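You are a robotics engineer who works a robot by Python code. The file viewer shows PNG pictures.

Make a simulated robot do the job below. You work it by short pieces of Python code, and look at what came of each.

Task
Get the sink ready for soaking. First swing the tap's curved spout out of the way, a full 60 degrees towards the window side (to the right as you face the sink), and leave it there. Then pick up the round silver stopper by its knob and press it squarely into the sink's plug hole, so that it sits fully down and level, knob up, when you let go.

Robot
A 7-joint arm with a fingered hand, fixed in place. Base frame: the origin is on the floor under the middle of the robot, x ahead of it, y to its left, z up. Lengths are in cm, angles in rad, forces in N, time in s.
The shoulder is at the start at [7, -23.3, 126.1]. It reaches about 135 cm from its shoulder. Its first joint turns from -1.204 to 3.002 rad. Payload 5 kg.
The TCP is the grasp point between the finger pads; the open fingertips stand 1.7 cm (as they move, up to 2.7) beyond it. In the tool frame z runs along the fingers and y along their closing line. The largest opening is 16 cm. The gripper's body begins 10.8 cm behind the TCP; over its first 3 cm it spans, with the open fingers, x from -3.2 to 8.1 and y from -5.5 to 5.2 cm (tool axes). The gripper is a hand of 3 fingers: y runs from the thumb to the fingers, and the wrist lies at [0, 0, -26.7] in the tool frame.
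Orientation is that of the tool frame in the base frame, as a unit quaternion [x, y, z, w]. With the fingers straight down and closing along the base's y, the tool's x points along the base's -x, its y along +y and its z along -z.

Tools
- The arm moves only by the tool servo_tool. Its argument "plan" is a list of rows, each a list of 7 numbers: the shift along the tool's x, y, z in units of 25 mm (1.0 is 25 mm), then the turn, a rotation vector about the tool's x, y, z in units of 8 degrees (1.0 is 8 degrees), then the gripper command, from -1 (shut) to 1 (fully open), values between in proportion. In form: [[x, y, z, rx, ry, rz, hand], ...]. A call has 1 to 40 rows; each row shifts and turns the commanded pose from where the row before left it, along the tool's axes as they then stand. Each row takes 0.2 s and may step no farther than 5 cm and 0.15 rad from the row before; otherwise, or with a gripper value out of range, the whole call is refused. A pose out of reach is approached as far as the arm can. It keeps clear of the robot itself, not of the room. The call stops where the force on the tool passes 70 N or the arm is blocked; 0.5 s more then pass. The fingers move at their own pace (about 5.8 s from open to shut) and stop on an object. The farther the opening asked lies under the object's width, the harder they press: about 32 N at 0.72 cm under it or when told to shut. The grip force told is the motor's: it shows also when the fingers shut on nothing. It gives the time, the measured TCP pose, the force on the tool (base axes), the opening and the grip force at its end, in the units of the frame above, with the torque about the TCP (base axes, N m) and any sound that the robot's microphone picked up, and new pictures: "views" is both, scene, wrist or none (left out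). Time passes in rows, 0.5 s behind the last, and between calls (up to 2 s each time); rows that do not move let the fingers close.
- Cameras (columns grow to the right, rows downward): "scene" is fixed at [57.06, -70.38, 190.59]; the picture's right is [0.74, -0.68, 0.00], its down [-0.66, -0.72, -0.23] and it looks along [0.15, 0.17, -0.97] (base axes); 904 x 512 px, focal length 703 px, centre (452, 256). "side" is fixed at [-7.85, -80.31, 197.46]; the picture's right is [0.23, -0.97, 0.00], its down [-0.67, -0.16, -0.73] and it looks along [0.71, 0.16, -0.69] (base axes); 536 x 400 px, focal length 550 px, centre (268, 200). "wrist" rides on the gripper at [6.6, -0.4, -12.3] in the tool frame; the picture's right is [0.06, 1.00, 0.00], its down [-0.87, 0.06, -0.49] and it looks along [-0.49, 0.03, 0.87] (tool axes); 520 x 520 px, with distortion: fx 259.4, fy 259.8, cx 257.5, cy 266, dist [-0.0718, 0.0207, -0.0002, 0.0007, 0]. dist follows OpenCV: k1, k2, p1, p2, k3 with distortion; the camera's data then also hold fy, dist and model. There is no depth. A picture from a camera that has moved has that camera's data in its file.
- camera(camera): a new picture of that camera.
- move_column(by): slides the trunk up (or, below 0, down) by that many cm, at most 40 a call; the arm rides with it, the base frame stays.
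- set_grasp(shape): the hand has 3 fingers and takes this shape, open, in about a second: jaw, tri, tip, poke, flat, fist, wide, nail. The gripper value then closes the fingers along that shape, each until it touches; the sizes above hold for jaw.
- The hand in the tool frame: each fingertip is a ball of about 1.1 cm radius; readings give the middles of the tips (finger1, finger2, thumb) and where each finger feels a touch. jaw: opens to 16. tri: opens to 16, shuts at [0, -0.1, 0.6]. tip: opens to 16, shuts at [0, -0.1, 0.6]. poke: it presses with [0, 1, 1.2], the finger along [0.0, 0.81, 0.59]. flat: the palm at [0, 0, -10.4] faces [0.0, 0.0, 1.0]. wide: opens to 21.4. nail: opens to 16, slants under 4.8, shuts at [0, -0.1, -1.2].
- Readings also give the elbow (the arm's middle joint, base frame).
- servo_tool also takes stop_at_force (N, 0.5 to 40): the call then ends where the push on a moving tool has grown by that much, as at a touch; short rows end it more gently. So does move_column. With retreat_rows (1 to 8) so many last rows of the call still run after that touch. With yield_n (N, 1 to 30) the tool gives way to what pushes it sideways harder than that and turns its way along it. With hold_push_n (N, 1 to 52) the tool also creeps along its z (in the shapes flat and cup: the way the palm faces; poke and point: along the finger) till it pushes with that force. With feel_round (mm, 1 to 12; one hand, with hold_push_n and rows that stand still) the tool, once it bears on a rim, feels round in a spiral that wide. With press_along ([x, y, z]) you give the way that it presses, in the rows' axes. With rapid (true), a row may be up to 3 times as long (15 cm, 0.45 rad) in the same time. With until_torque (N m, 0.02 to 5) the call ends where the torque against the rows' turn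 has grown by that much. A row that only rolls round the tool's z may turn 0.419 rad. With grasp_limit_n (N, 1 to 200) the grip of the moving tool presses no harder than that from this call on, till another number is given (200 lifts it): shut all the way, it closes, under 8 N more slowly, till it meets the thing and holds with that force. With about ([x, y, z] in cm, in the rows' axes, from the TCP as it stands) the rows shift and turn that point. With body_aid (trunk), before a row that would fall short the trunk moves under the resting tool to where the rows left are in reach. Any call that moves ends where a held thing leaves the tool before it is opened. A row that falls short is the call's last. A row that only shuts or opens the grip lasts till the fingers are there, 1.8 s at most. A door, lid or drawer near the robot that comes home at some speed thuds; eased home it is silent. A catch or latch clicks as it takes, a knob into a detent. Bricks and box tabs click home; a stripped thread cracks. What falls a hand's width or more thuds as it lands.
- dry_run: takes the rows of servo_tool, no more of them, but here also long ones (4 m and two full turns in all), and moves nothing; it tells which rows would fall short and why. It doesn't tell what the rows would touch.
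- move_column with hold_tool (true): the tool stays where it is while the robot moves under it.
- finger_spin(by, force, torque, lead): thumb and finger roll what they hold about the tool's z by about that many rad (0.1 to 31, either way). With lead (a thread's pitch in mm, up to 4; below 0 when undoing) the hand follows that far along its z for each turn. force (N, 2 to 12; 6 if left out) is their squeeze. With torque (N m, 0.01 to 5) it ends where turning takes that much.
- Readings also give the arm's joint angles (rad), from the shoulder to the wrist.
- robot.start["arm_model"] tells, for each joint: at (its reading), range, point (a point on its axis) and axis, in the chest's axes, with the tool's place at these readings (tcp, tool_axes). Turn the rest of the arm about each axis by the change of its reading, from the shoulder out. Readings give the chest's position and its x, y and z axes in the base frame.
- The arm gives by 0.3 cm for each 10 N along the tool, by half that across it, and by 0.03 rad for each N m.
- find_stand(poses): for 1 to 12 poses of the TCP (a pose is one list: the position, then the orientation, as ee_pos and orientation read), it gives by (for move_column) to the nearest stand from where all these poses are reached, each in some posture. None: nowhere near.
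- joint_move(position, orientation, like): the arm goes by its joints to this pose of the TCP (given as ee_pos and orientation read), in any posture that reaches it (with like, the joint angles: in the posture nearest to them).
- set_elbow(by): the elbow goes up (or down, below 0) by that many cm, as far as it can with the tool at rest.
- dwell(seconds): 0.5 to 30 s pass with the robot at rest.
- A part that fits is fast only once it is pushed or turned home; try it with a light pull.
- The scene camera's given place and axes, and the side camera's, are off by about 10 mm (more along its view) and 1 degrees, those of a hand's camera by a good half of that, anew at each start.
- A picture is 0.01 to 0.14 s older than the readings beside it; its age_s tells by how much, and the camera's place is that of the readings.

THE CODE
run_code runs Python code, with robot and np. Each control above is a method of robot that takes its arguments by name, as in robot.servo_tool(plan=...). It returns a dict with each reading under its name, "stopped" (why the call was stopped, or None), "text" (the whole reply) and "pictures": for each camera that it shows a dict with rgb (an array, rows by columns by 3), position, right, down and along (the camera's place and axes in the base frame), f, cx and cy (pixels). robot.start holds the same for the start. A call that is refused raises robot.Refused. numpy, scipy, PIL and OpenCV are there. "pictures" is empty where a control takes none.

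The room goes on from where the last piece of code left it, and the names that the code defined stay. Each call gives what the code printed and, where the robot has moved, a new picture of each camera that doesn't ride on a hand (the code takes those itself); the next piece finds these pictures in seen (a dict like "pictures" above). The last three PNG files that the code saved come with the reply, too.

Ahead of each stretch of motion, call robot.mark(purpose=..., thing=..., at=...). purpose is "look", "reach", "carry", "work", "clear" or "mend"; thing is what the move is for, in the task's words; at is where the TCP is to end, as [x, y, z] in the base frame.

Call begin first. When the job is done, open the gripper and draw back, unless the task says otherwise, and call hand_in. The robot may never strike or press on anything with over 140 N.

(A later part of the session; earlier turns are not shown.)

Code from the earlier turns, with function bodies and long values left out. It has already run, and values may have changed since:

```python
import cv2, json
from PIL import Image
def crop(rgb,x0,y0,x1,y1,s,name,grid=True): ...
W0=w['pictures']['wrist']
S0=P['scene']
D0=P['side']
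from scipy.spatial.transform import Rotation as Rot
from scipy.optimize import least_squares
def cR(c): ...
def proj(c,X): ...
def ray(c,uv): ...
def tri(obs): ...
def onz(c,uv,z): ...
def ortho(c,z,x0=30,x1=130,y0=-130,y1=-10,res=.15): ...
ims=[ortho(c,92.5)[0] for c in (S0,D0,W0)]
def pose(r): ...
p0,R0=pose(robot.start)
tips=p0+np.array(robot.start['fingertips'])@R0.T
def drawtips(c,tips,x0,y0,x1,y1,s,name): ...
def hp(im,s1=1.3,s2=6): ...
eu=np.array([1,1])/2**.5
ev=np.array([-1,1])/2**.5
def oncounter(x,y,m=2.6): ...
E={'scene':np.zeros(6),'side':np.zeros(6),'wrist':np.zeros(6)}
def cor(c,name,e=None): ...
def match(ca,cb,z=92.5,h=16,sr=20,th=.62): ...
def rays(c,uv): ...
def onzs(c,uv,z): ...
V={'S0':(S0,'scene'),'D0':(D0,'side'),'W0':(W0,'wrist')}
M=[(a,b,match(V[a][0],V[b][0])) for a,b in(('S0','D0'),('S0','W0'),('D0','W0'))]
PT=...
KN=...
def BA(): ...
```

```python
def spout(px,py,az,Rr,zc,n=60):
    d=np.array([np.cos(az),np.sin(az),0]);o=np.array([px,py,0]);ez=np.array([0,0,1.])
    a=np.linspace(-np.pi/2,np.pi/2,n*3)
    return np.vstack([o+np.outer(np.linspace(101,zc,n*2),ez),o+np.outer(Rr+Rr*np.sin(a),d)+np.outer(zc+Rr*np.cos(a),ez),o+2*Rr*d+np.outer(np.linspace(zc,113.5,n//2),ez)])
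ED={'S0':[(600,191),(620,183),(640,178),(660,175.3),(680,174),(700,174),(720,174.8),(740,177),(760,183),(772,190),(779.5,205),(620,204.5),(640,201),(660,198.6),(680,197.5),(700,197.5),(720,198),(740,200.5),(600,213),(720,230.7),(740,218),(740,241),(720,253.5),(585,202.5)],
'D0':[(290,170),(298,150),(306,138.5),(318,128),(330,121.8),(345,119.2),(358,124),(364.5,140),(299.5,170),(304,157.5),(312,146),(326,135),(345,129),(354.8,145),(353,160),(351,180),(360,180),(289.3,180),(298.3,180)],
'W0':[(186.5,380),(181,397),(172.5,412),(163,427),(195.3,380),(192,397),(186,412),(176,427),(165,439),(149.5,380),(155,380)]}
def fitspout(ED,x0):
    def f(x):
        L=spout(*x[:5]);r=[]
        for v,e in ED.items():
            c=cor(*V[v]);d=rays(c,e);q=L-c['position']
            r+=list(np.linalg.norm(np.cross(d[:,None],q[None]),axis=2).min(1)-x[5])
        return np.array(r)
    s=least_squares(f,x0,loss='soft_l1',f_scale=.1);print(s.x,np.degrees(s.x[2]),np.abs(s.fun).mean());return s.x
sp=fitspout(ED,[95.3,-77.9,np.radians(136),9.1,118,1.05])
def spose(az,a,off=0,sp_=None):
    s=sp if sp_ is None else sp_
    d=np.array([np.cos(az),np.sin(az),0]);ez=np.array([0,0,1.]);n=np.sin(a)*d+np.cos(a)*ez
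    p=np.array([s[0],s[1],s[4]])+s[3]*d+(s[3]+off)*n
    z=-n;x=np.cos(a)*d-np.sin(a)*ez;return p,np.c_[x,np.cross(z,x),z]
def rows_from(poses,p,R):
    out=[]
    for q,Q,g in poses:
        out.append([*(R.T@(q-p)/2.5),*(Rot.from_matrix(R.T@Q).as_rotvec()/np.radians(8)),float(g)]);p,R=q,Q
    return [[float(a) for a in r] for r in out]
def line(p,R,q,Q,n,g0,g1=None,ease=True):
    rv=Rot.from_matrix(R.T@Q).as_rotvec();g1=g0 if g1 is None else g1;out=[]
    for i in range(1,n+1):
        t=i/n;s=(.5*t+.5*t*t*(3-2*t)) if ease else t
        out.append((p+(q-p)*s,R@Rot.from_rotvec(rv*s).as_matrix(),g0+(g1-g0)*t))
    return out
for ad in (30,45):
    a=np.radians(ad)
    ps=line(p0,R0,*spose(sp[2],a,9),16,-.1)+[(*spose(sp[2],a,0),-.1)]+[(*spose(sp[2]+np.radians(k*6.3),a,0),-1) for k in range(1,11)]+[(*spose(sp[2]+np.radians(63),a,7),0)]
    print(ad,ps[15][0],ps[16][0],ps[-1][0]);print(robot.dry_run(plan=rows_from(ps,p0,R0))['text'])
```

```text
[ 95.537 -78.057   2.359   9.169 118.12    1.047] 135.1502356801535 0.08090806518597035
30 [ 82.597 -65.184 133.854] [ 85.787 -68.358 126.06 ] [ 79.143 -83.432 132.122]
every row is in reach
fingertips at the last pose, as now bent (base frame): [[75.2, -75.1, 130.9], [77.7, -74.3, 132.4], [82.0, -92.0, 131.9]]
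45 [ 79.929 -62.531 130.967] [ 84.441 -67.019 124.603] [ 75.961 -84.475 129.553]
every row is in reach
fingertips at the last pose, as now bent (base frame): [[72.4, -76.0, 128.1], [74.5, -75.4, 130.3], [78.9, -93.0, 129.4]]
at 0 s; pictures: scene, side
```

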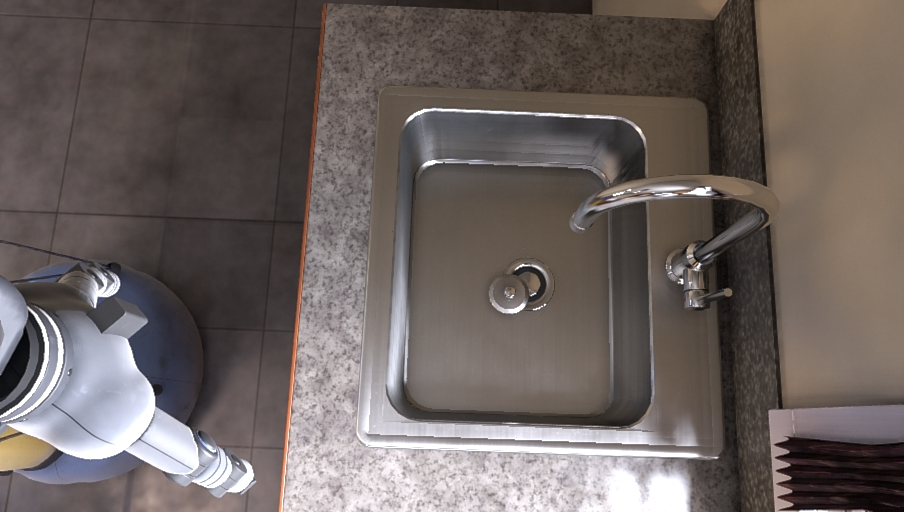

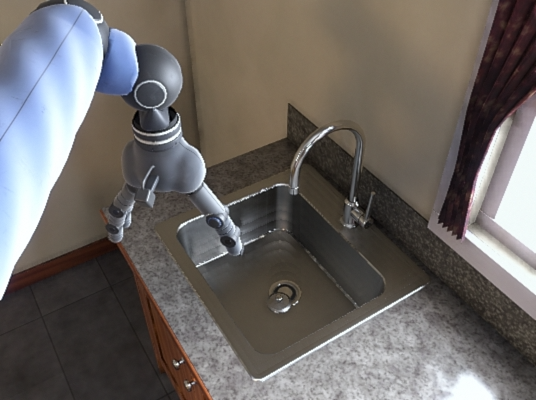

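```python
A=np.radians(40)
def G(w): return 2*w/16-1
pg,Rg=spose(sp[2],A,9)
robot.mark(purpose='reach',thing="tap's curved spout",at=[float(v) for v in spose(sp[2],A,0)[0]])
r=robot.servo_tool(plan=rows_from(line(p0,R0,pg,Rg,16,G(15),G(6.5)),p0,R0),views='both')
print(r['text']);cmd=(pg,Rg);print(pg,Rot.from_matrix(Rg).as_quat())
W1=robot.camera(camera='wrist')['pictures']['wrist'];r1=r
Image.fromarray(W1['rgb']).resize((1040,1040),Image.BICUBIC).save('c.png')
```

```text
t: 4.5
ee_pos: [80.7, -63.39, 132.09]
orientation: [0.36, 0.867, -0.132, 0.318]
force: [0.0, 0.0, 0.5]
wrist_torque: [0.03, 0.0, 0.0]
finger_gap: 6.38
gripper_force: 0.1
shape: jaw
fingertips: [[1.45, 4.18, 0.73], [-1.46, 4.23, 0.55], [0.02, -4.47, 0.56]]
joint angles: [-0.314, 2.414, 0.358, 1.759, -1.169, 0.056, 1.429]
elbow: [23.47, -59.48, 165.7]
joints allow a turn about the tool's z of: [1.571, -4.363]
trunk travel left (down, up): [-65.1, 28.9]
chest position: [0.53, -0.6, 126.07]
chest axes: [[1.0, 0.0001, -0.0032], [0.0, 1.0, 0.005], [0.0032, -0.005, 1.0]]
[ 80.758 -63.355 132.038] [ 0.358  0.869 -0.13   0.316]
at 4 s; pictures: scene, side, c.png
```

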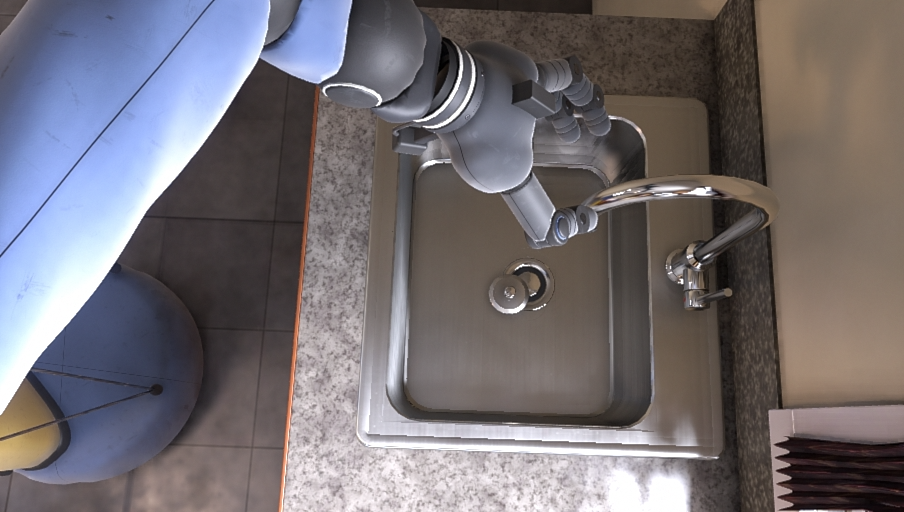

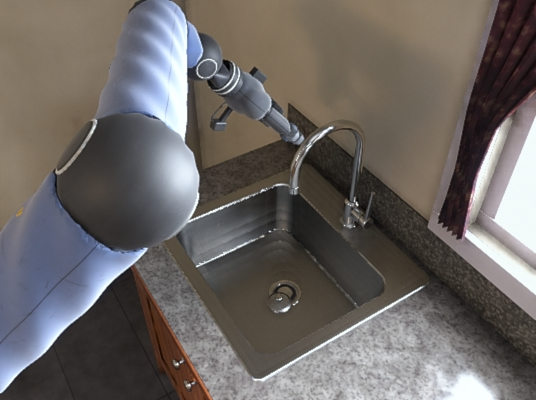

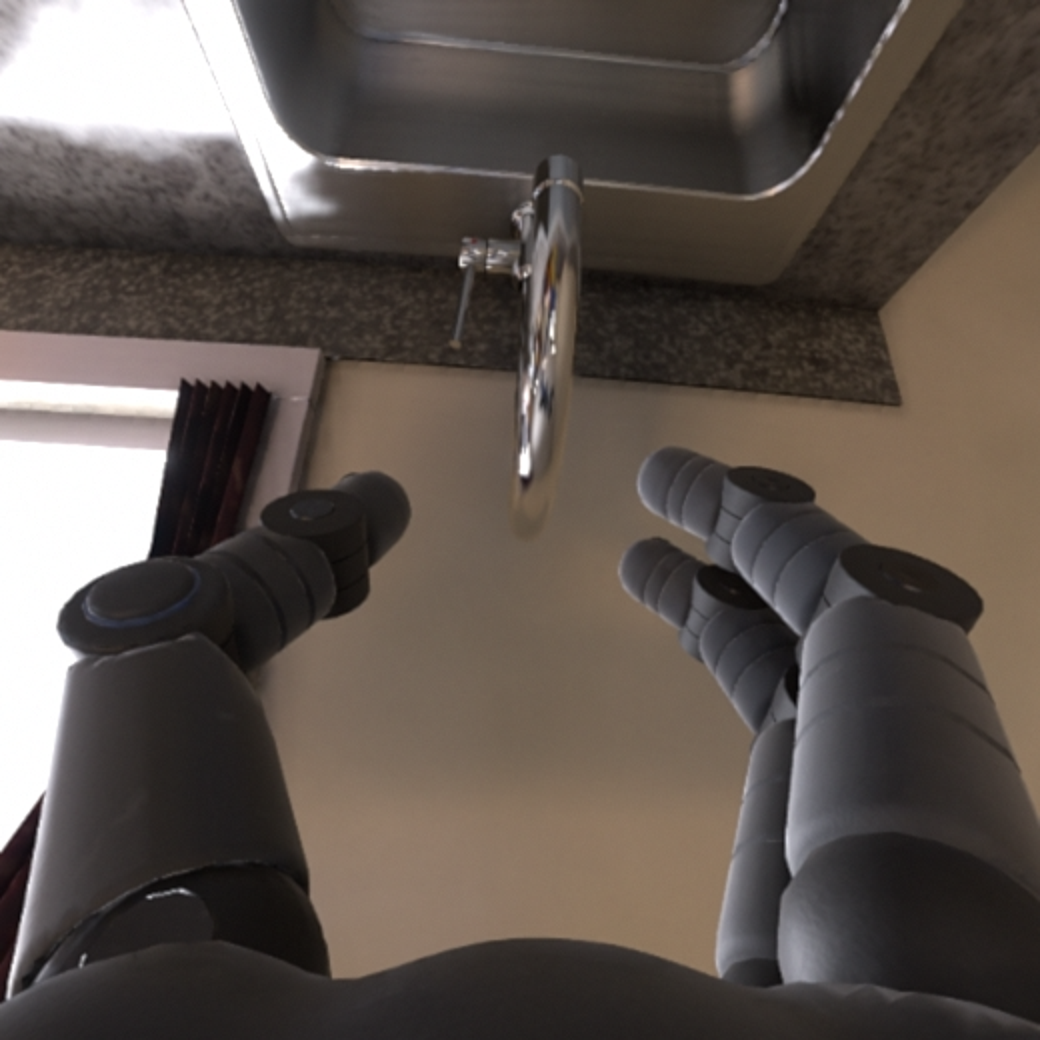

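```python
S1=seen['scene'];D1=seen['side'];p1,R1=pose(r1);tips1=p1+np.array(r1['fingertips'])@R1.T
V['W1']=(W1,'wrist')
drawtips(cor(S1,'scene'),tips1,520,90,640,260,6,'a.png')
drawtips(cor(D1,'side'),tips1,260,100,330,170,10,'b.png')
im=crop(W1['rgb'],150,60,370,310,4,'c.png')
for cc,col in((W1,(255,0,0)),(cor(W1,'wrist'),(0,255,0))):
    for u in proj(cc,spout(*sp[:5],n=8)): cv2.circle(im,(int((u[0]-150+.5)*4),int((u[1]-60+.5)*4)),2,col,-1)
    for t in tips1:
        u=proj(cc,t)[0];cv2.circle(im,(int((u[0]-150+.5)*4),int((u[1]-60+.5)*4)),int(4*1.0*259/((t-cc['position'])@cR(cc)[2])),col,1)
Image.fromarray(im).save('c.png')
```

```text
at 4 s; pictures: a.png, b.png, c.png
```

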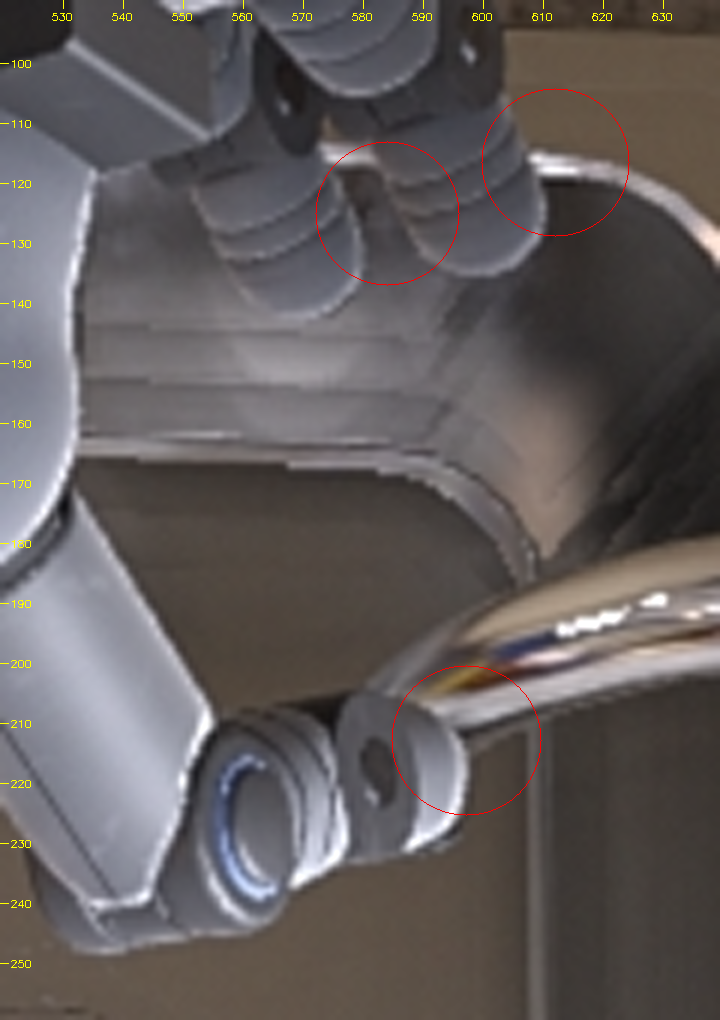

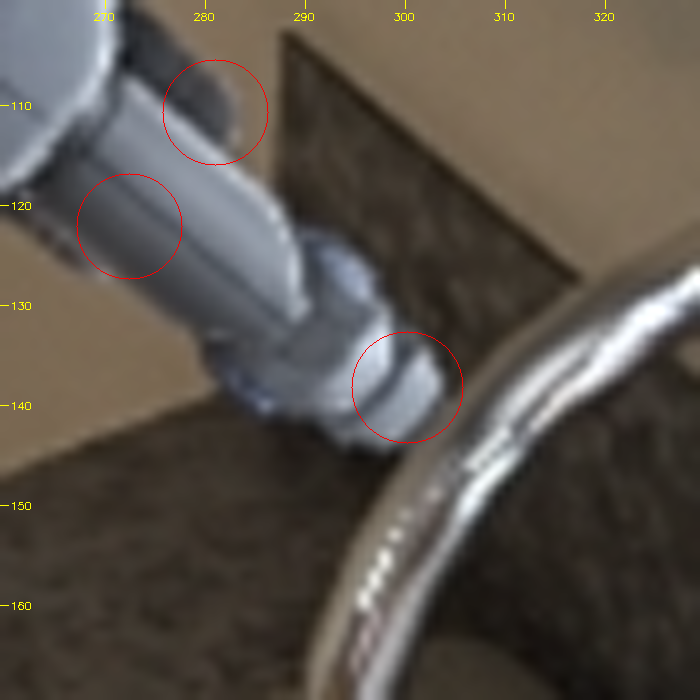

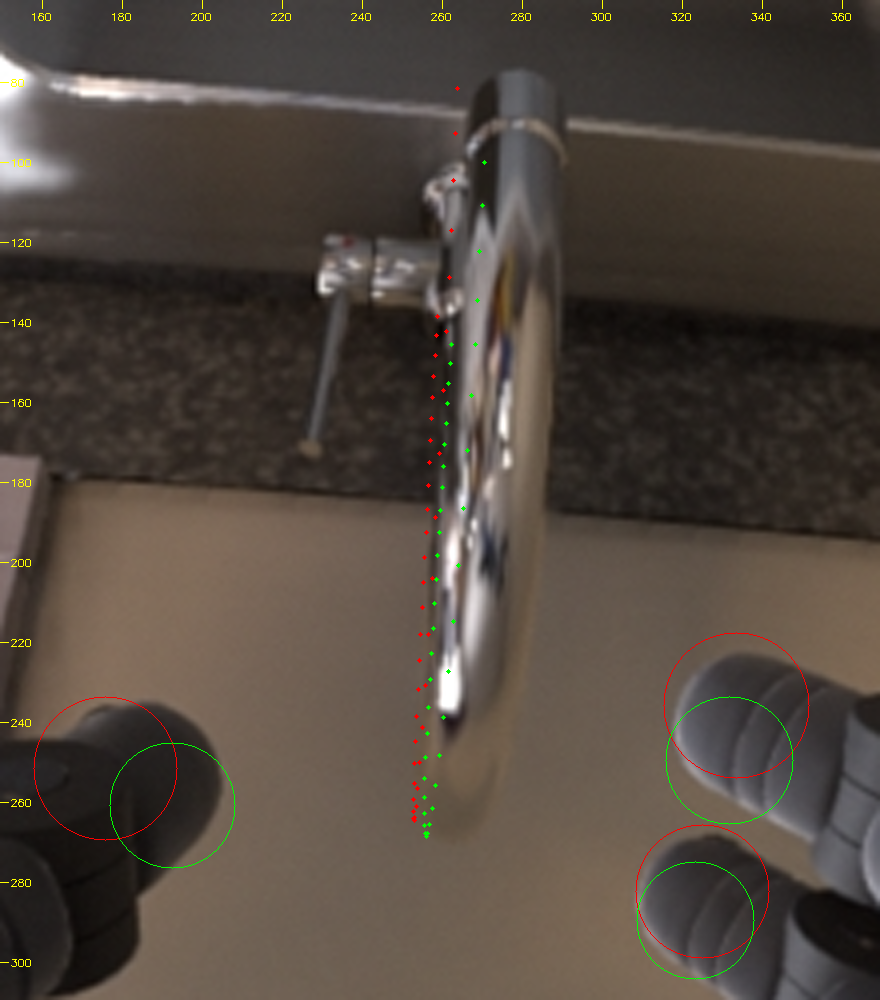

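```python
KN=KN[:5]+[('S0',tips1[0],(569,131.5),1.5),('S0',tips1[1],(599,124),1.5),('S0',tips1[2],(585.5,219.5),2),('D0',tips1[2],(298,138.8),1.2),
('W1',tips1[0],(336.5,241),2),('W1',tips1[1],(325.5,285),2),('W1',tips1[2],(186.5,253),2.5),('W0',tips[0],(415,246),3),('W0',tips[1],(397,290),3),('W0',tips[2],(106,249),4)]
PT['lever']['W1']=(227,171.5);PT['nozring']['W1']=(278.7,101)
PT['bs']={'D0':(287.7,102.7),'W1':(451,201.5),'W0':(237.5,438.5)}
M=[(a,b,match(cor(*V[a]),cor(*V[b]))) for a,b in(('S0','D0'),('S0','W0'),('D0','W0'),('S0','W1'),('D0','W1'))]
def cor(c,name,e=None):
    e=E[name] if e is None else e
    R=cR(c);R2=Rot.from_rotvec(e[3:6]).as_matrix()@R
    d=dict(c);d['position']=np.array(c['position'])+R.T@e[:3];d['right'],d['down'],d['along']=R2
    if len(e)>6:
        d['f']=c['f']*(1+e[6])
        if 'fy' in c:d['fy']=c['fy']*(1+e[6])
    return d
for k in E:E[k]=np.r_[E[k][:6],0]
def BA(sf=.005):
    global ZC,XP
    names=list(PT);X0=[tri([(cor(*V[v]),uv) for v,uv in PT[n].items()])[0] for n in names]
    wv=[v for v in V if V[v][1]=='wrist'];nw=6*len(wv)
    def cams(x):
        e=dict(zip(('scene','side','wrist'),x[:21].reshape(3,7)));C={v:cor(c,n,e[n]) for v,(c,n) in V.items()}
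        for v,d in zip(wv,x[22:22+nw].reshape(-1,6)):C[v]=cor(C[v],None,d)
        return e,C
    def f(x):
        e,C=cams(x);z=x[21];r=[]
        for n,k in(('scene',1),('side',1),('wrist',.55)): r.append(e[n]/np.r_[k*np.array([.7,.7,1.4,.012,.012,.012]),sf])
        r.append((x[22:22+nw].reshape(-1,6)/[.05,.05,.05,.0015,.0015,.0015]).ravel())
        for a,b,m in M:
            if len(m):
                d=(proj(C[b],onzs(C[a],m[:,0],z))-m[:,1]).ravel()/.4; r.append(np.sign(d)*np.sqrt(np.log1p(d*d)))
        for n,X in zip(names,x[22+nw:].reshape(-1,3)):
            for v,uv in PT[n].items(): r.append((proj(C[v],X)[0]-uv)/.8)
        for v,X,uv,s in KN: r.append((proj(C[v],X)[0]-uv)/s)
        return np.concatenate(r)
    s=least_squares(f,np.r_[E['scene'],E['side'],E['wrist'],92.5,np.zeros(nw),np.ravel(X0)],x_scale='jac')
    sd=np.sqrt(np.diag(np.linalg.inv(s.jac.T@s.jac)));e,C=cams(s.x)
    for i,n in enumerate(('scene','side','wrist')):E[n]=e[n];print(n,E[n],sd[7*i:7*i+7])
    ZC=s.x[21];print('z',ZC,sd[21],'cost',s.cost);print(s.x[22:22+nw].reshape(-1,6))
    for a,b,m in M:
        if len(m):print(a,b,len(m),np.median(np.abs(proj(C[b],onzs(C[a],m[:,0],ZC))-m[:,1])))
    XP=dict(zip(names,s.x[22+nw:].reshape(-1,3)))
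    for i,n in enumerate(names):print(n,XP[n],sd[22+nw+3*i:25+nw+3*i],[(proj(C[v],XP[n])[0]-uv).round(1) for v,uv in PT[n].items()])
    print([(v,(proj(C[v],X)[0]-uv).round(1)) for v,X,uv,_ in KN])
    return C
C=BA()
ED['W1']=[(266,110),(290,110),(263,140),(290,140),(258.7,180),(286.8,180),(256,220),(281.5,220)]
sp=fitspout(ED,sp)
```

```text
scene [ 0.033  0.77  -2.085 -0.007 -0.016  0.004  0.015] [0.217 0.172 0.356 0.002 0.003 0.002 0.004]
side [ 0.216  0.344 -0.352  0.     0.001 -0.001 -0.002] [0.199 0.154 0.439 0.001 0.002 0.001 0.003]
wrist [-0.458 -0.294 -0.892  0.007 -0.008  0.015 -0.005] [0.075 0.071 0.125 0.002 0.002 0.002 0.002]
z 91.25013358239602 0.18923076490334698 cost 198.44011076077308
[[ 0.015 -0.059  0.012 -0.002 -0.001  0.001]
 [-0.023  0.054 -0.016  0.002  0.    -0.   ]]
S0 D0 60 0.07069676122743829
S0 W0 88 0.051053831905392144
D0 W0 74 0.071703886465869
S0 W1 23 0.08712541409990138
D0 W1 39 0.1058400001894313
knob [ 79.251 -63.276  76.864] [0.266 0.146 0.541] [array([-0. ,  0.2]), array([0.2, 0.1]), array([0.6, 0.5])]
hole [ 83.16  -64.215  73.643] [0.296 0.153 0.578] [array([-0.1,  0.2]), array([0.1, 0.7]), array([0.4, 1.3])]
nozring [ 84.128 -65.324 113.359] [0.142 0.089 0.19 ] [array([ 0.1, -1. ]), array([ 0. , -0.1]), array([-0.3, -0.7]), array([-0.6, -0.1])]
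collar [ 97.694 -78.466  98.759] [0.276 0.15  0.377] [array([-0.2, -0.2]), array([0.3, 0.2]), array([-0.2,  0.1])]
lever [ 93.018 -83.457 106.835] [0.186 0.147 0.251] [array([-0.2, -0. ]), array([0.3, 0.3]), array([0.2, 0.3])]
bs [131.516 -54.349 103.687] [1.291 0.194 0.722] [array([-0.2, -0.2]), array([-0.1,  0.3]), array([-0. , -0.5])]
[('S0', array([ 3.4, -8.4])), ('S0', array([-23.4,  21.8])), ('D0', array([ 1.1, -0.1])), ('D0', array([ 0.3, -0. ])), ('D0', array([-0.7, -2. ])), ('S0', array([2.3, 1.1])), ('S0', array([-0.5,  0.2])), ('S0', array([-1.5, -0.5])), ('D0', array([ 0.1, -0.1])), ('W1', array([-1.4, -0.1])), ('W1', array([ 0.7, -1.1])), ('W1', array([0.6, 0.3])), ('W0', array([-0.7,  1.8])), ('W0', array([-0.1, -0.4])), ('W0', array([1.9, 2.2]))]
[ 97.723 -78.648   2.364   9.546 116.651   1.095] 135.4289620073384 0.09691810859319623
at 4 s; pictures: none, as the robot has not moved
```

```python
KN[1]=('S0',tips[1],(106,282.5),3)
C=BA(sf=.003)
sp=fitspout(ED,sp)
print(spose(sp[2],A,0)[0], R1.T@(spose(sp[2],A,0)[0]-p1))
```

```text
scene [ 0.134  0.275 -0.291 -0.003 -0.017  0.001  0.   ] [0.209 0.16  0.267 0.002 0.003 0.002 0.003]
side [-0.173  0.321  0.01   0.    -0.003 -0.003 -0.   ] [0.197 0.148 0.357 0.001 0.002 0.001 0.003]
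wrist [-0.362 -0.278 -0.729  0.007 -0.004  0.013 -0.001] [0.074 0.07  0.12  0.002 0.002 0.002 0.002]
z 91.2484202433214 0.18077280486781075 cost 123.61650505149133
[[ 0.02  -0.02   0.006  0.    -0.001  0.   ]
 [-0.026  0.015 -0.009  0.     0.     0.   ]]
S0 D0 60 0.05703854895412519
S0 W0 88 0.039315544063697416
D0 W0 74 0.06339523959574933
S0 W1 23 0.06347860400569516
D0 W1 39 0.10753826779654219
knob [ 79.379 -63.447  76.981] [0.259 0.143 0.529] [array([-0.1,  0.1]), array([0.3, 0.1]), array([0.4, 0.4])]
hole [ 83.267 -64.412  73.78 ] [0.287 0.151 0.564] [array([-0.2,  0.1]), array([0.3, 0.7]), array([0.2, 1.2])]
nozring [ 84.225 -65.391 113.355] [0.139 0.089 0.189] [array([ 0.2, -0.7]), array([-0.1, -0.2]), array([-0.2, -0.5]), array([-0.5, -0.2])]
collar [ 97.725 -78.569  98.766] [0.27  0.149 0.373] [array([-0.1, -0.2]), array([0.2, 0.2]), array([-0.2,  0.1])]
lever [ 93.016 -83.462 106.863] [0.183 0.145 0.249] [array([-0.1,  0.2]), array([0. , 0.2]), array([0.3, 0.3])]
bs [131.359 -54.728 103.733] [1.273 0.191 0.716] [array([-0.2, -0.1]), array([0. , 0.3]), array([-0.1, -0.5])]
[('S0', array([-2. ,  0.1])), ('S0', array([-0.2,  1.1])), ('D0', array([0.4, 0.7])), ('D0', array([-0.4,  0.6])), ('D0', array([-0.5, -1.4])), ('S0', array([1.5, 1.2])), ('S0', array([-0.8,  0.2])), ('S0', array([-1.7,  0.9])), ('D0', array([-0.2, -0.3])), ('W1', array([-0.8,  0.1])), ('W1', array([ 1.3, -0.2])), ('W1', array([-0.9,  0.9])), ('W0', array([ 1. , -0.4])), ('W0', array([ 1.4, -1.8])), ('W0', array([-0.7,  1. ]))]
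[ 97.725 -78.691   2.358   9.459 116.633   1.081] 135.10948083147366 0.08840365036815918
[ 86.716 -67.725 123.879] [-0.273  1.201 10.995]
at 4 s; pictures: none, as the robot has not moved
```

```python
sp[1]=-78.66;sp[2]=np.radians(135.25);sp0=sp.copy()
q,Q=spose(sp[2],A,0.2)
robot.mark(purpose='reach',thing="tap's curved spout",at=[float(v) for v in q])
ps=line(*cmd,q,Q,8,G(6.4),G(4.4))+[(q,Q,-1),(q,Q,-1),(q,Q,-1)]
r=robot.servo_tool(plan=rows_from(ps,*cmd),grasp_limit_n=14,views='both');cmd=(q,Q)
print(r['text']);print(q);r2=r
W2=robot.camera(camera='wrist')['pictures']['wrist']
Image.fromarray(W2['rgb']).resize((1040,1040),Image.BICUBIC).save('c.png')
```

```text
t: 8.7
ee_pos: [86.58, -67.76, 124.05]
orientation: [0.358, 0.868, -0.131, 0.317]
force: [3.5, -3.0, -1.5]
mean force: [1.14, -0.2, -0.47]
wrist_torque: [-0.03, -0.04, 0.01]
finger_gap: 1.94
gripper_force: 13.8
shape: jaw
fingertips: [[1.48, 1.96, 0.62], [-1.46, 1.99, 0.55], [-0.03, -2.03, 0.4]]
touch: [[1.56, 1.25, 0.55], [-1.52, 1.16, 0.48], [0.03, -1.06, 0.44]]
joint angles: [-0.49, 2.354, 0.4, 1.649, -1.105, -0.04, 1.37]
elbow: [29.02, -62.06, 160.42]
joints allow a turn about the tool's z of: [1.745, -4.363]
trunk travel left (down, up): [-65.1, 28.9]
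chest position: [0.61, -0.74, 125.95]
chest axes: [[1.0, 0.0, -0.0044], [0.0, 1.0, 0.0057], [0.0044, -0.0057, 1.0]]
[ 86.598 -67.63  124.032]
at 9 s; pictures: scene, side, c.png
```

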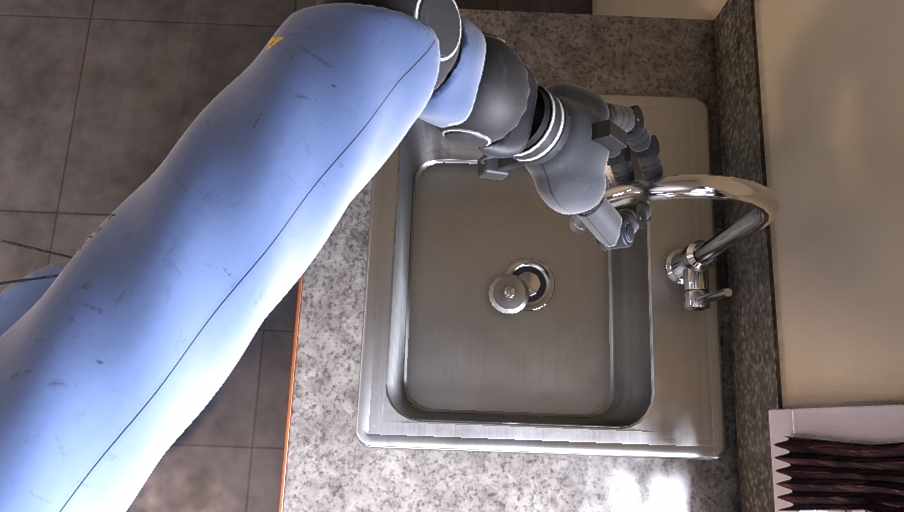

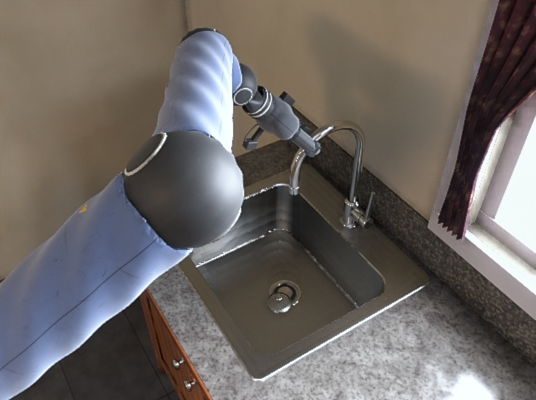

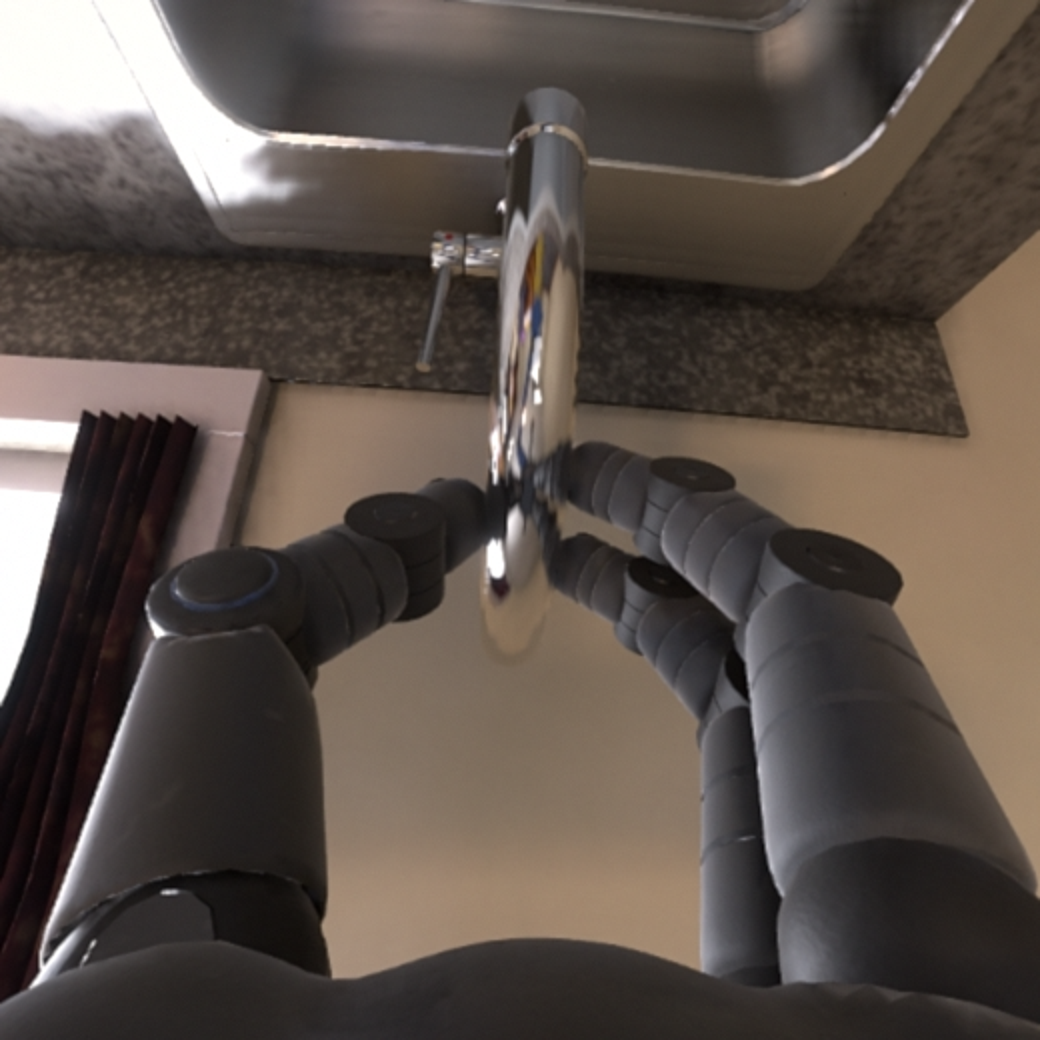

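```python
n=16;TH=61.5
ps=[(*spose(sp0[2]+np.radians(TH*k/n),A,0.2),-1) for k in range(1,n+1)]
robot.mark(purpose='work',thing="tap's curved spout",at=[float(v) for v in ps[-1][0]])
r=robot.servo_tool(plan=rows_from(ps,*cmd),stop_at_force=22,views='both');cmd=ps[-1][:2]
print(r['text']);print(cmd[0],Rot.from_matrix(cmd[1]).as_quat());r3=r
W3=robot.camera(camera='wrist')['pictures']['wrist']
Image.fromarray(W3['rgb']).resize((1040,1040),Image.BICUBIC).save('c.png')
```

```text
t: 15.8
ee_pos: [82.49, -82.94, 123.95]
orientation: [-0.134, 0.931, 0.05, 0.337]
force: [-3.4, 2.2, -9.7]
wrist_torque: [0.02, 0.06, 0.0]
finger_gap: 1.94
gripper_force: 13.4
shape: jaw
fingertips: [[1.48, 2.07, 0.61], [-1.46, 1.99, 0.55], [-0.03, -2.03, 0.4]]
touch: [[1.54, 1.33, 0.62], [-1.45, 1.2, 0.47], [0.0, -1.03, 0.4]]
joint angles: [-0.291, 2.04, 0.187, 1.307, -0.763, 0.625, -0.005]
elbow: [17.79, -72.6, 150.02]
joints allow a turn about the tool's z of: [3.316, -4.014]
trunk travel left (down, up): [-65.1, 28.9]
chest position: [0.45, -1.05, 126.03]
chest axes: [[1.0, 0.0, -0.0036], [0.0, 1.0, 0.0074], [0.0036, -0.0074, 1.0]]
[ 82.722 -83.175 124.032] [-0.137  0.93   0.05   0.338]
at 16 s; pictures: scene, side, c.png
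```

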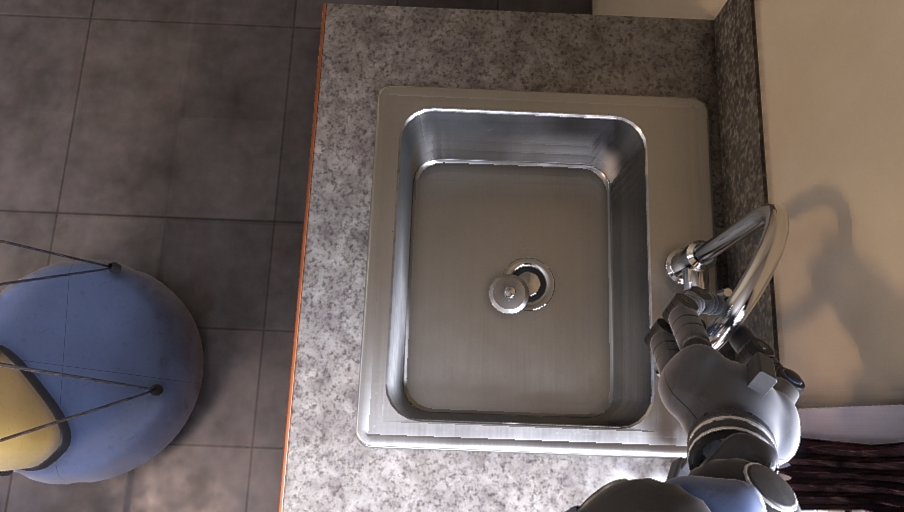

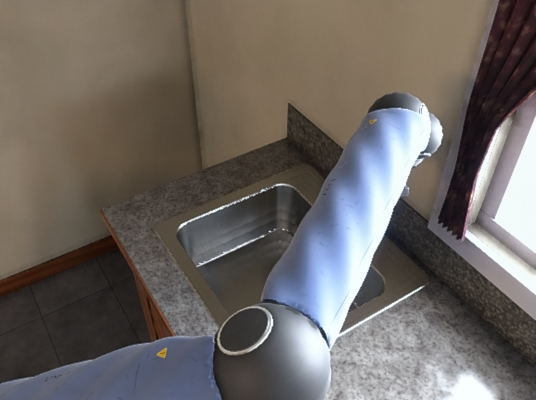

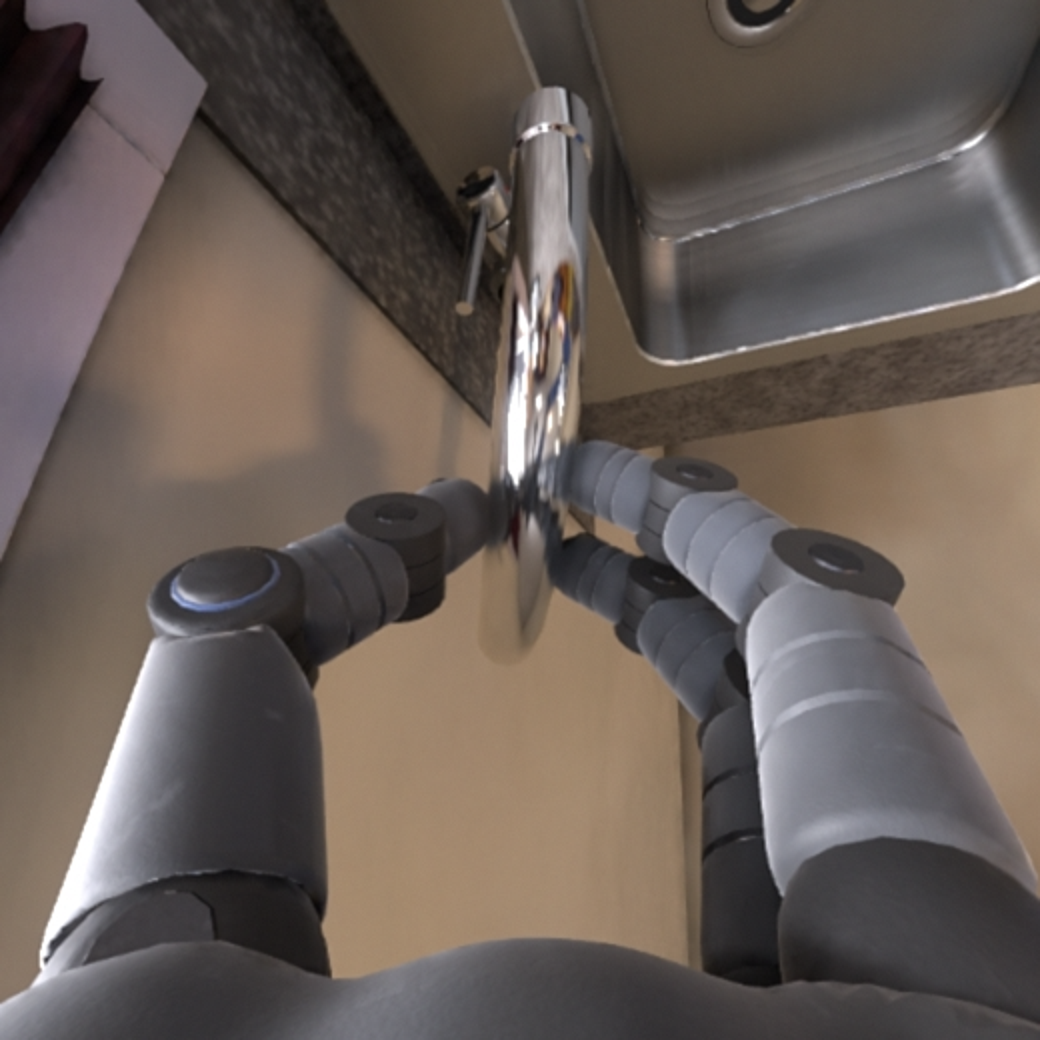

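```python
S3=seen['scene'];V['W2']=(W2,'wrist');V['W3']=(W3,'wrist')
crop(S3['rgb'],680,190,810,360,6,'a.png')
a=crop(W2['rgb'],200,30,310,200,5,'b.png');b=crop(W3['rgb'],200,30,310,200,5,'b.png');Image.fromarray(np.hstack([a,b])).save('b.png')
```

```text
at 16 s; pictures: a.png, b.png
```

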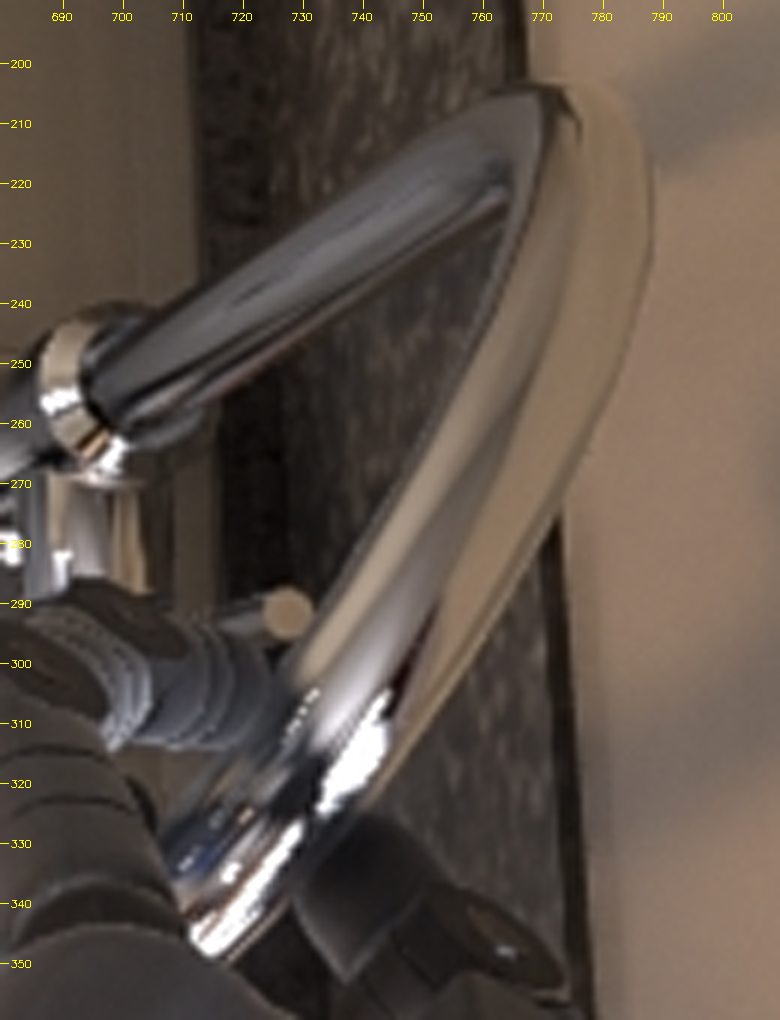

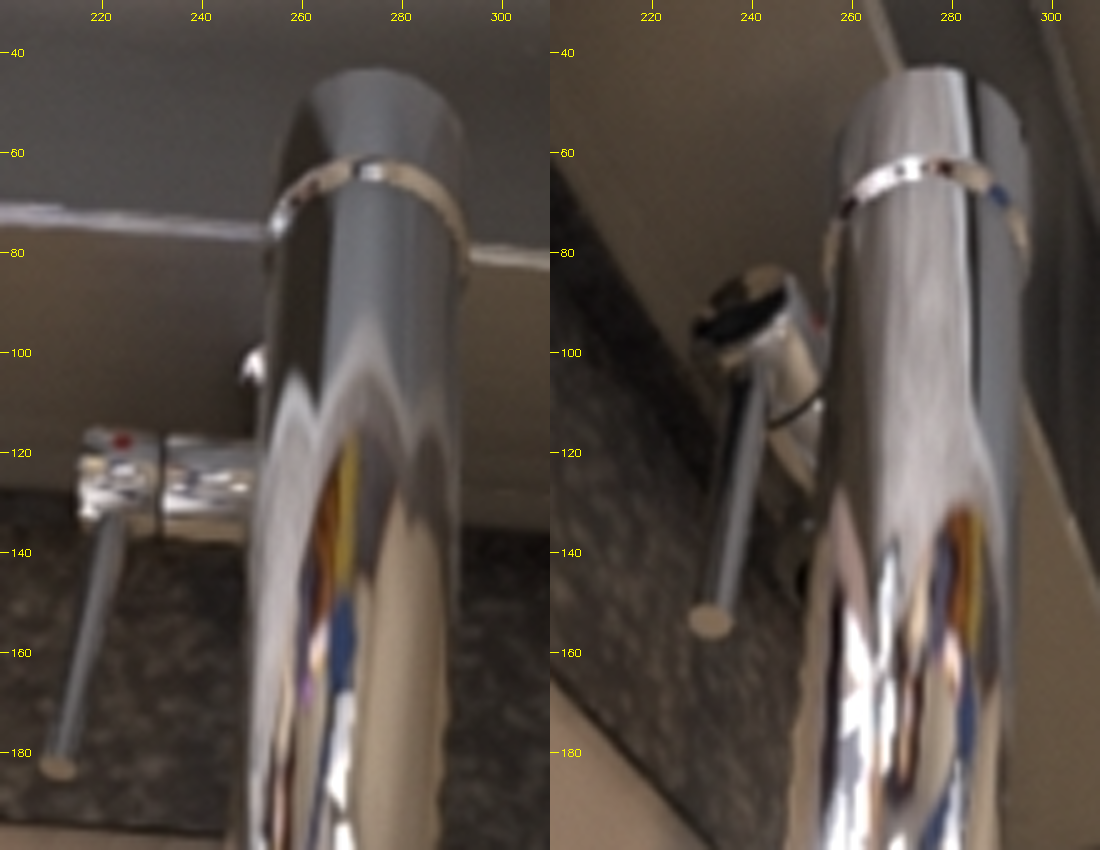

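```python
PT['lever']['W2']=(211,183);PT['lever']['W3']=(231.8,153.7);PT['nozring']['W2']=(273,80);PT['bs']['W2']=(484,218)
M+=[(a,b,match(cor(*V[a]),cor(*V[b]),z=ZC)) for a,b in(('S0','W2'),('D0','W2'),('S0','W3'))]
C=BA(sf=.002)
ED['W2']=[(252.3,100),(292,100),(249.7,140),(291,140),(246.5,180),(289.3,180)]
ED3={'S0':[(760.5,240),(751,260),(739.7,280),(734,290),(788.7,225),(786.2,240),(778.7,260),(769.5,280),(757.5,300),(743.2,320),(722,346),(720,230.7),(740,218),(740,242),(770,203)],
'W3':[(255,100),(294.5,100),(251.5,140),(293.3,140),(247.7,180),(290.7,180)]}
def fit2(EDs,x0):
    def f(x):
        r=[]
        for k,ed in enumerate(EDs):
            L=spout(x[0],x[1],x[2]+(x[5+k] if k else 0),x[3],x[4])
            for v,e in ed.items():
                c=cor(*V[v]);d=rays(c,e);q=L-c['position']
                r+=list(np.linalg.norm(np.cross(d[:,None],q[None]),axis=2).min(1)-x[5])
        return np.array(r)
    s=least_squares(f,x0,loss='soft_l1',f_scale=.05);print(s.x,np.degrees(s.x[2]),np.degrees(s.x[6:]),np.abs(s.fun).mean());return s.x
x=fit2([ED,ED3],np.r_[sp,1.05])
fit2([{'S0':ED['S0'],'D0':ED['D0']},{'S0':ED3['S0']}],np.r_[sp,1.05]);
```

```text
scene [ 0.046  0.334 -0.283 -0.004 -0.018  0.001  0.   ] [0.151 0.142 0.204 0.002 0.002 0.001 0.002]
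side [-0.193  0.37  -0.028 -0.    -0.004 -0.003 -0.   ] [0.159 0.121 0.281 0.001 0.001 0.001 0.002]
wrist [-0.339 -0.272 -0.72   0.006 -0.005  0.013 -0.001] [0.061 0.062 0.091 0.001 0.001 0.001 0.001]
z 91.15849507042896 0.12566187798323042 cost 233.83252046522705
[[ 0.014 -0.023  0.011  0.001 -0.     0.   ]
 [-0.033  0.003  0.002  0.001  0.001 -0.   ]
 [ 0.01   0.041 -0.007 -0.    -0.001  0.001]
 [ 0.004 -0.027 -0.01  -0.001 -0.    -0.   ]]
S0 D0 60 0.06095301345754933
S0 W0 88 0.03833812457838803
D0 W0 74 0.06155442625846774
S0 W1 23 0.07115965495367504
D0 W1 39 0.11256035322256253
S0 W2 13 0.2707030484004349
D0 W2 21 0.43803428070680184
S0 W3 49 0.11682951278122289
knob [ 79.483 -63.432  76.859] [0.219 0.124 0.499] [array([-0.1,  0.1]), array([0.3, 0.1]), array([0.4, 0.4])]
hole [ 83.385 -64.398  73.646] [0.242 0.129 0.532] [array([-0.2,  0.1]), array([0.3, 0.7]), array([0.2, 1.2])]
nozring [ 84.222 -65.354 113.282] [0.103 0.075 0.169] [array([-0.3, -0.5]), array([-0.3,  0.1]), array([-0. , -0.8]), array([-0.5, -1.1]), array([0.1, 1. ])]
collar [ 97.819 -78.578  98.705] [0.238 0.115 0.36 ] [array([-0.1, -0.2]), array([0.2, 0.2]), array([-0.2,  0.1])]
lever [ 93.059 -83.467 106.838] [0.113 0.084 0.141] [array([-0.3,  0.2]), array([0. , 0.2]), array([0.2, 0.3]), array([0.2, 0.3]), array([-0. , -0.1])]
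bs [131.409 -54.779 103.807] [1.059 0.138 0.561] [array([-0.1, -0.2]), array([-0.3,  0.6]), array([-0.4, -0.3]), array([ 0.4, -0.5])]
[('S0', array([-1.8,  0.1])), ('S0', array([-0.1,  1.1])), ('D0', array([0.5, 0.6])), ('D0', array([-0.3,  0.6])), ('D0', array([-0.4, -1.5])), ('S0', array([1.6, 1.4])), ('S0', array([-0.8,  0.3])), ('S0', array([-1.6,  1. ])), ('D0', array([-0.2, -0.2])), ('W1', array([-1.,  0.])), ('W1', array([ 1. , -0.2])), ('W1', array([-1.4,  1. ])), ('W0', array([ 0.9, -0.5])), ('W0', array([ 1.3, -1.9])), ('W0', array([-1.2,  0.9]))]
[ 97.792 -78.69    2.363   9.534 116.553   1.099   1.047] 135.37488177296547 [60.01] 0.07928123190047691
[ 97.799 -78.722   2.353   9.435 116.544   1.105   1.055] 134.82054511620692 [60.47] 0.05540350919070145
at 16 s; pictures: none, as the robot has not moved
```

```python
TH=63.0
ps=[(*spose(sp0[2]+np.radians(TH),A,0.1),-1)]
robot.mark(purpose='work',thing="tap's curved spout",at=[float(v) for v in ps[-1][0]])
r=robot.servo_tool(plan=rows_from(ps,*cmd),stop_at_force=10,views='wrist');cmd=ps[-1][:2]
print(r['text']);print(cmd[0],Rot.from_matrix(cmd[1]).as_quat());r4=r
for rr in (r2,r3,r4): print(np.degrees(np.arctan2(rr['ee_pos'][1]-x[1],rr['ee_pos'][0]-x[0]))%360)
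def down(azd):
    a=np.radians(azd);xx=np.array([np.cos(a),np.sin(a),0]);z=np.array([0,0,-1.]);return np.c_[xx,np.cross(z,xx),z]
from scipy.interpolate import CubicSpline
def curve(pts,R,Q,n,g0,g1,t0=0,t1=1):
    pts=np.array(pts,float);L=np.r_[0,np.cumsum(np.linalg.norm(np.diff(pts,axis=0),axis=1))];cs=CubicSpline(L/L[-1],pts,bc_type='natural')
    rv=Rot.from_matrix(R.T@Q).as_rotvec();out=[]
    for i in range(1,n+1):
        t=i/n;s=.5*t+.5*t*t*(3-2*t);u=np.clip((s-t0)/(t1-t0),0,1)
        out.append((cs(s),R@Rot.from_rotvec(rv*u).as_matrix(),g0+(g1-g0)*t))
    return out
qb,Qb=spose(sp0[2]+np.radians(TH),A,6.5)
rel=[(*cmd,G(5))]+line(*cmd,qb,Qb,5,G(5))
trav=curve([qb,(76.5,-78,130),(76.5,-68.5,122),(78.5,-64,105),(79.4,-63.4,90)],Qb,down(172),20,G(5),G(5),0,.75)
Ls=spout(x[0],x[1],x[2]+np.radians(61.5),x[3],x[4])
hp_=np.array([[0,-3.6,.5],[1.5,3.6,.6],[-1.5,3.6,.6],[0,-7.5,-4],[0,-5,-11],[7,0,-12],[0,0,-26.7]])
print([round(float(np.linalg.norm((q+hp_@Q.T)[:,None]-Ls[None],axis=2).min()),1) for q,Q,g in trav])
print(robot.dry_run(plan=rows_from(rel+trav+[(np.array([79.4,-63.4,76.5]),down(172),-1),(np.array([83.4,-64.4,74.5]),down(172),-1)],*cmd))['text'])
```

```text
t: 16.4
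ee_pos: [82.58, -83.02, 124.14]
orientation: [-0.148, 0.929, 0.053, 0.336]
force: [-6.4, 7.8, -8.8]
wrist_torque: [-0.01, 0.05, 0.02]
finger_gap: 1.97
gripper_force: 13.3
shape: jaw
fingertips: [[1.49, 2.26, 0.76], [-1.46, 2.17, 0.61], [-0.02, -1.85, 0.39]]
touch: [[1.54, 1.56, 0.63], [-1.5, 1.43, 0.44], [0.04, -0.88, 0.45]]
joint angles: [-0.307, 2.046, 0.185, 1.285, -0.75, 0.656, -0.035]
elbow: [18.57, -72.96, 150.32]
joints allow a turn about the tool's z of: [3.316, -4.014]
trunk travel left (down, up): [-65.1, 28.9]
chest position: [0.44, -0.72, 126.04]
chest axes: [[1.0, 0.0001, -0.003], [-0.0001, 1.0, 0.0064], [0.003, -0.0064, 1.0]]
[ 82.906 -83.546 123.956] [-0.149  0.928  0.054  0.338]
135.72972962320748
195.52284412310885
195.8893385381028
[6.9, 6.9, 7.4, 8.0, 8.7, 9.6, 9.8, 9.8, 10.4, 11.2, 12.0, 12.5, 13.2, 14.4, 15.7, 16.3, 17.2, 18.3, 19.3, 20.2]
every row is in reach
fingertips at the last pose, as now bent (base frame): [[82.1, -61.9, 73.9], [85.1, -62.4, 74.0], [83.0, -66.2, 74.2]]
at 16 s; pictures: scene, side
```

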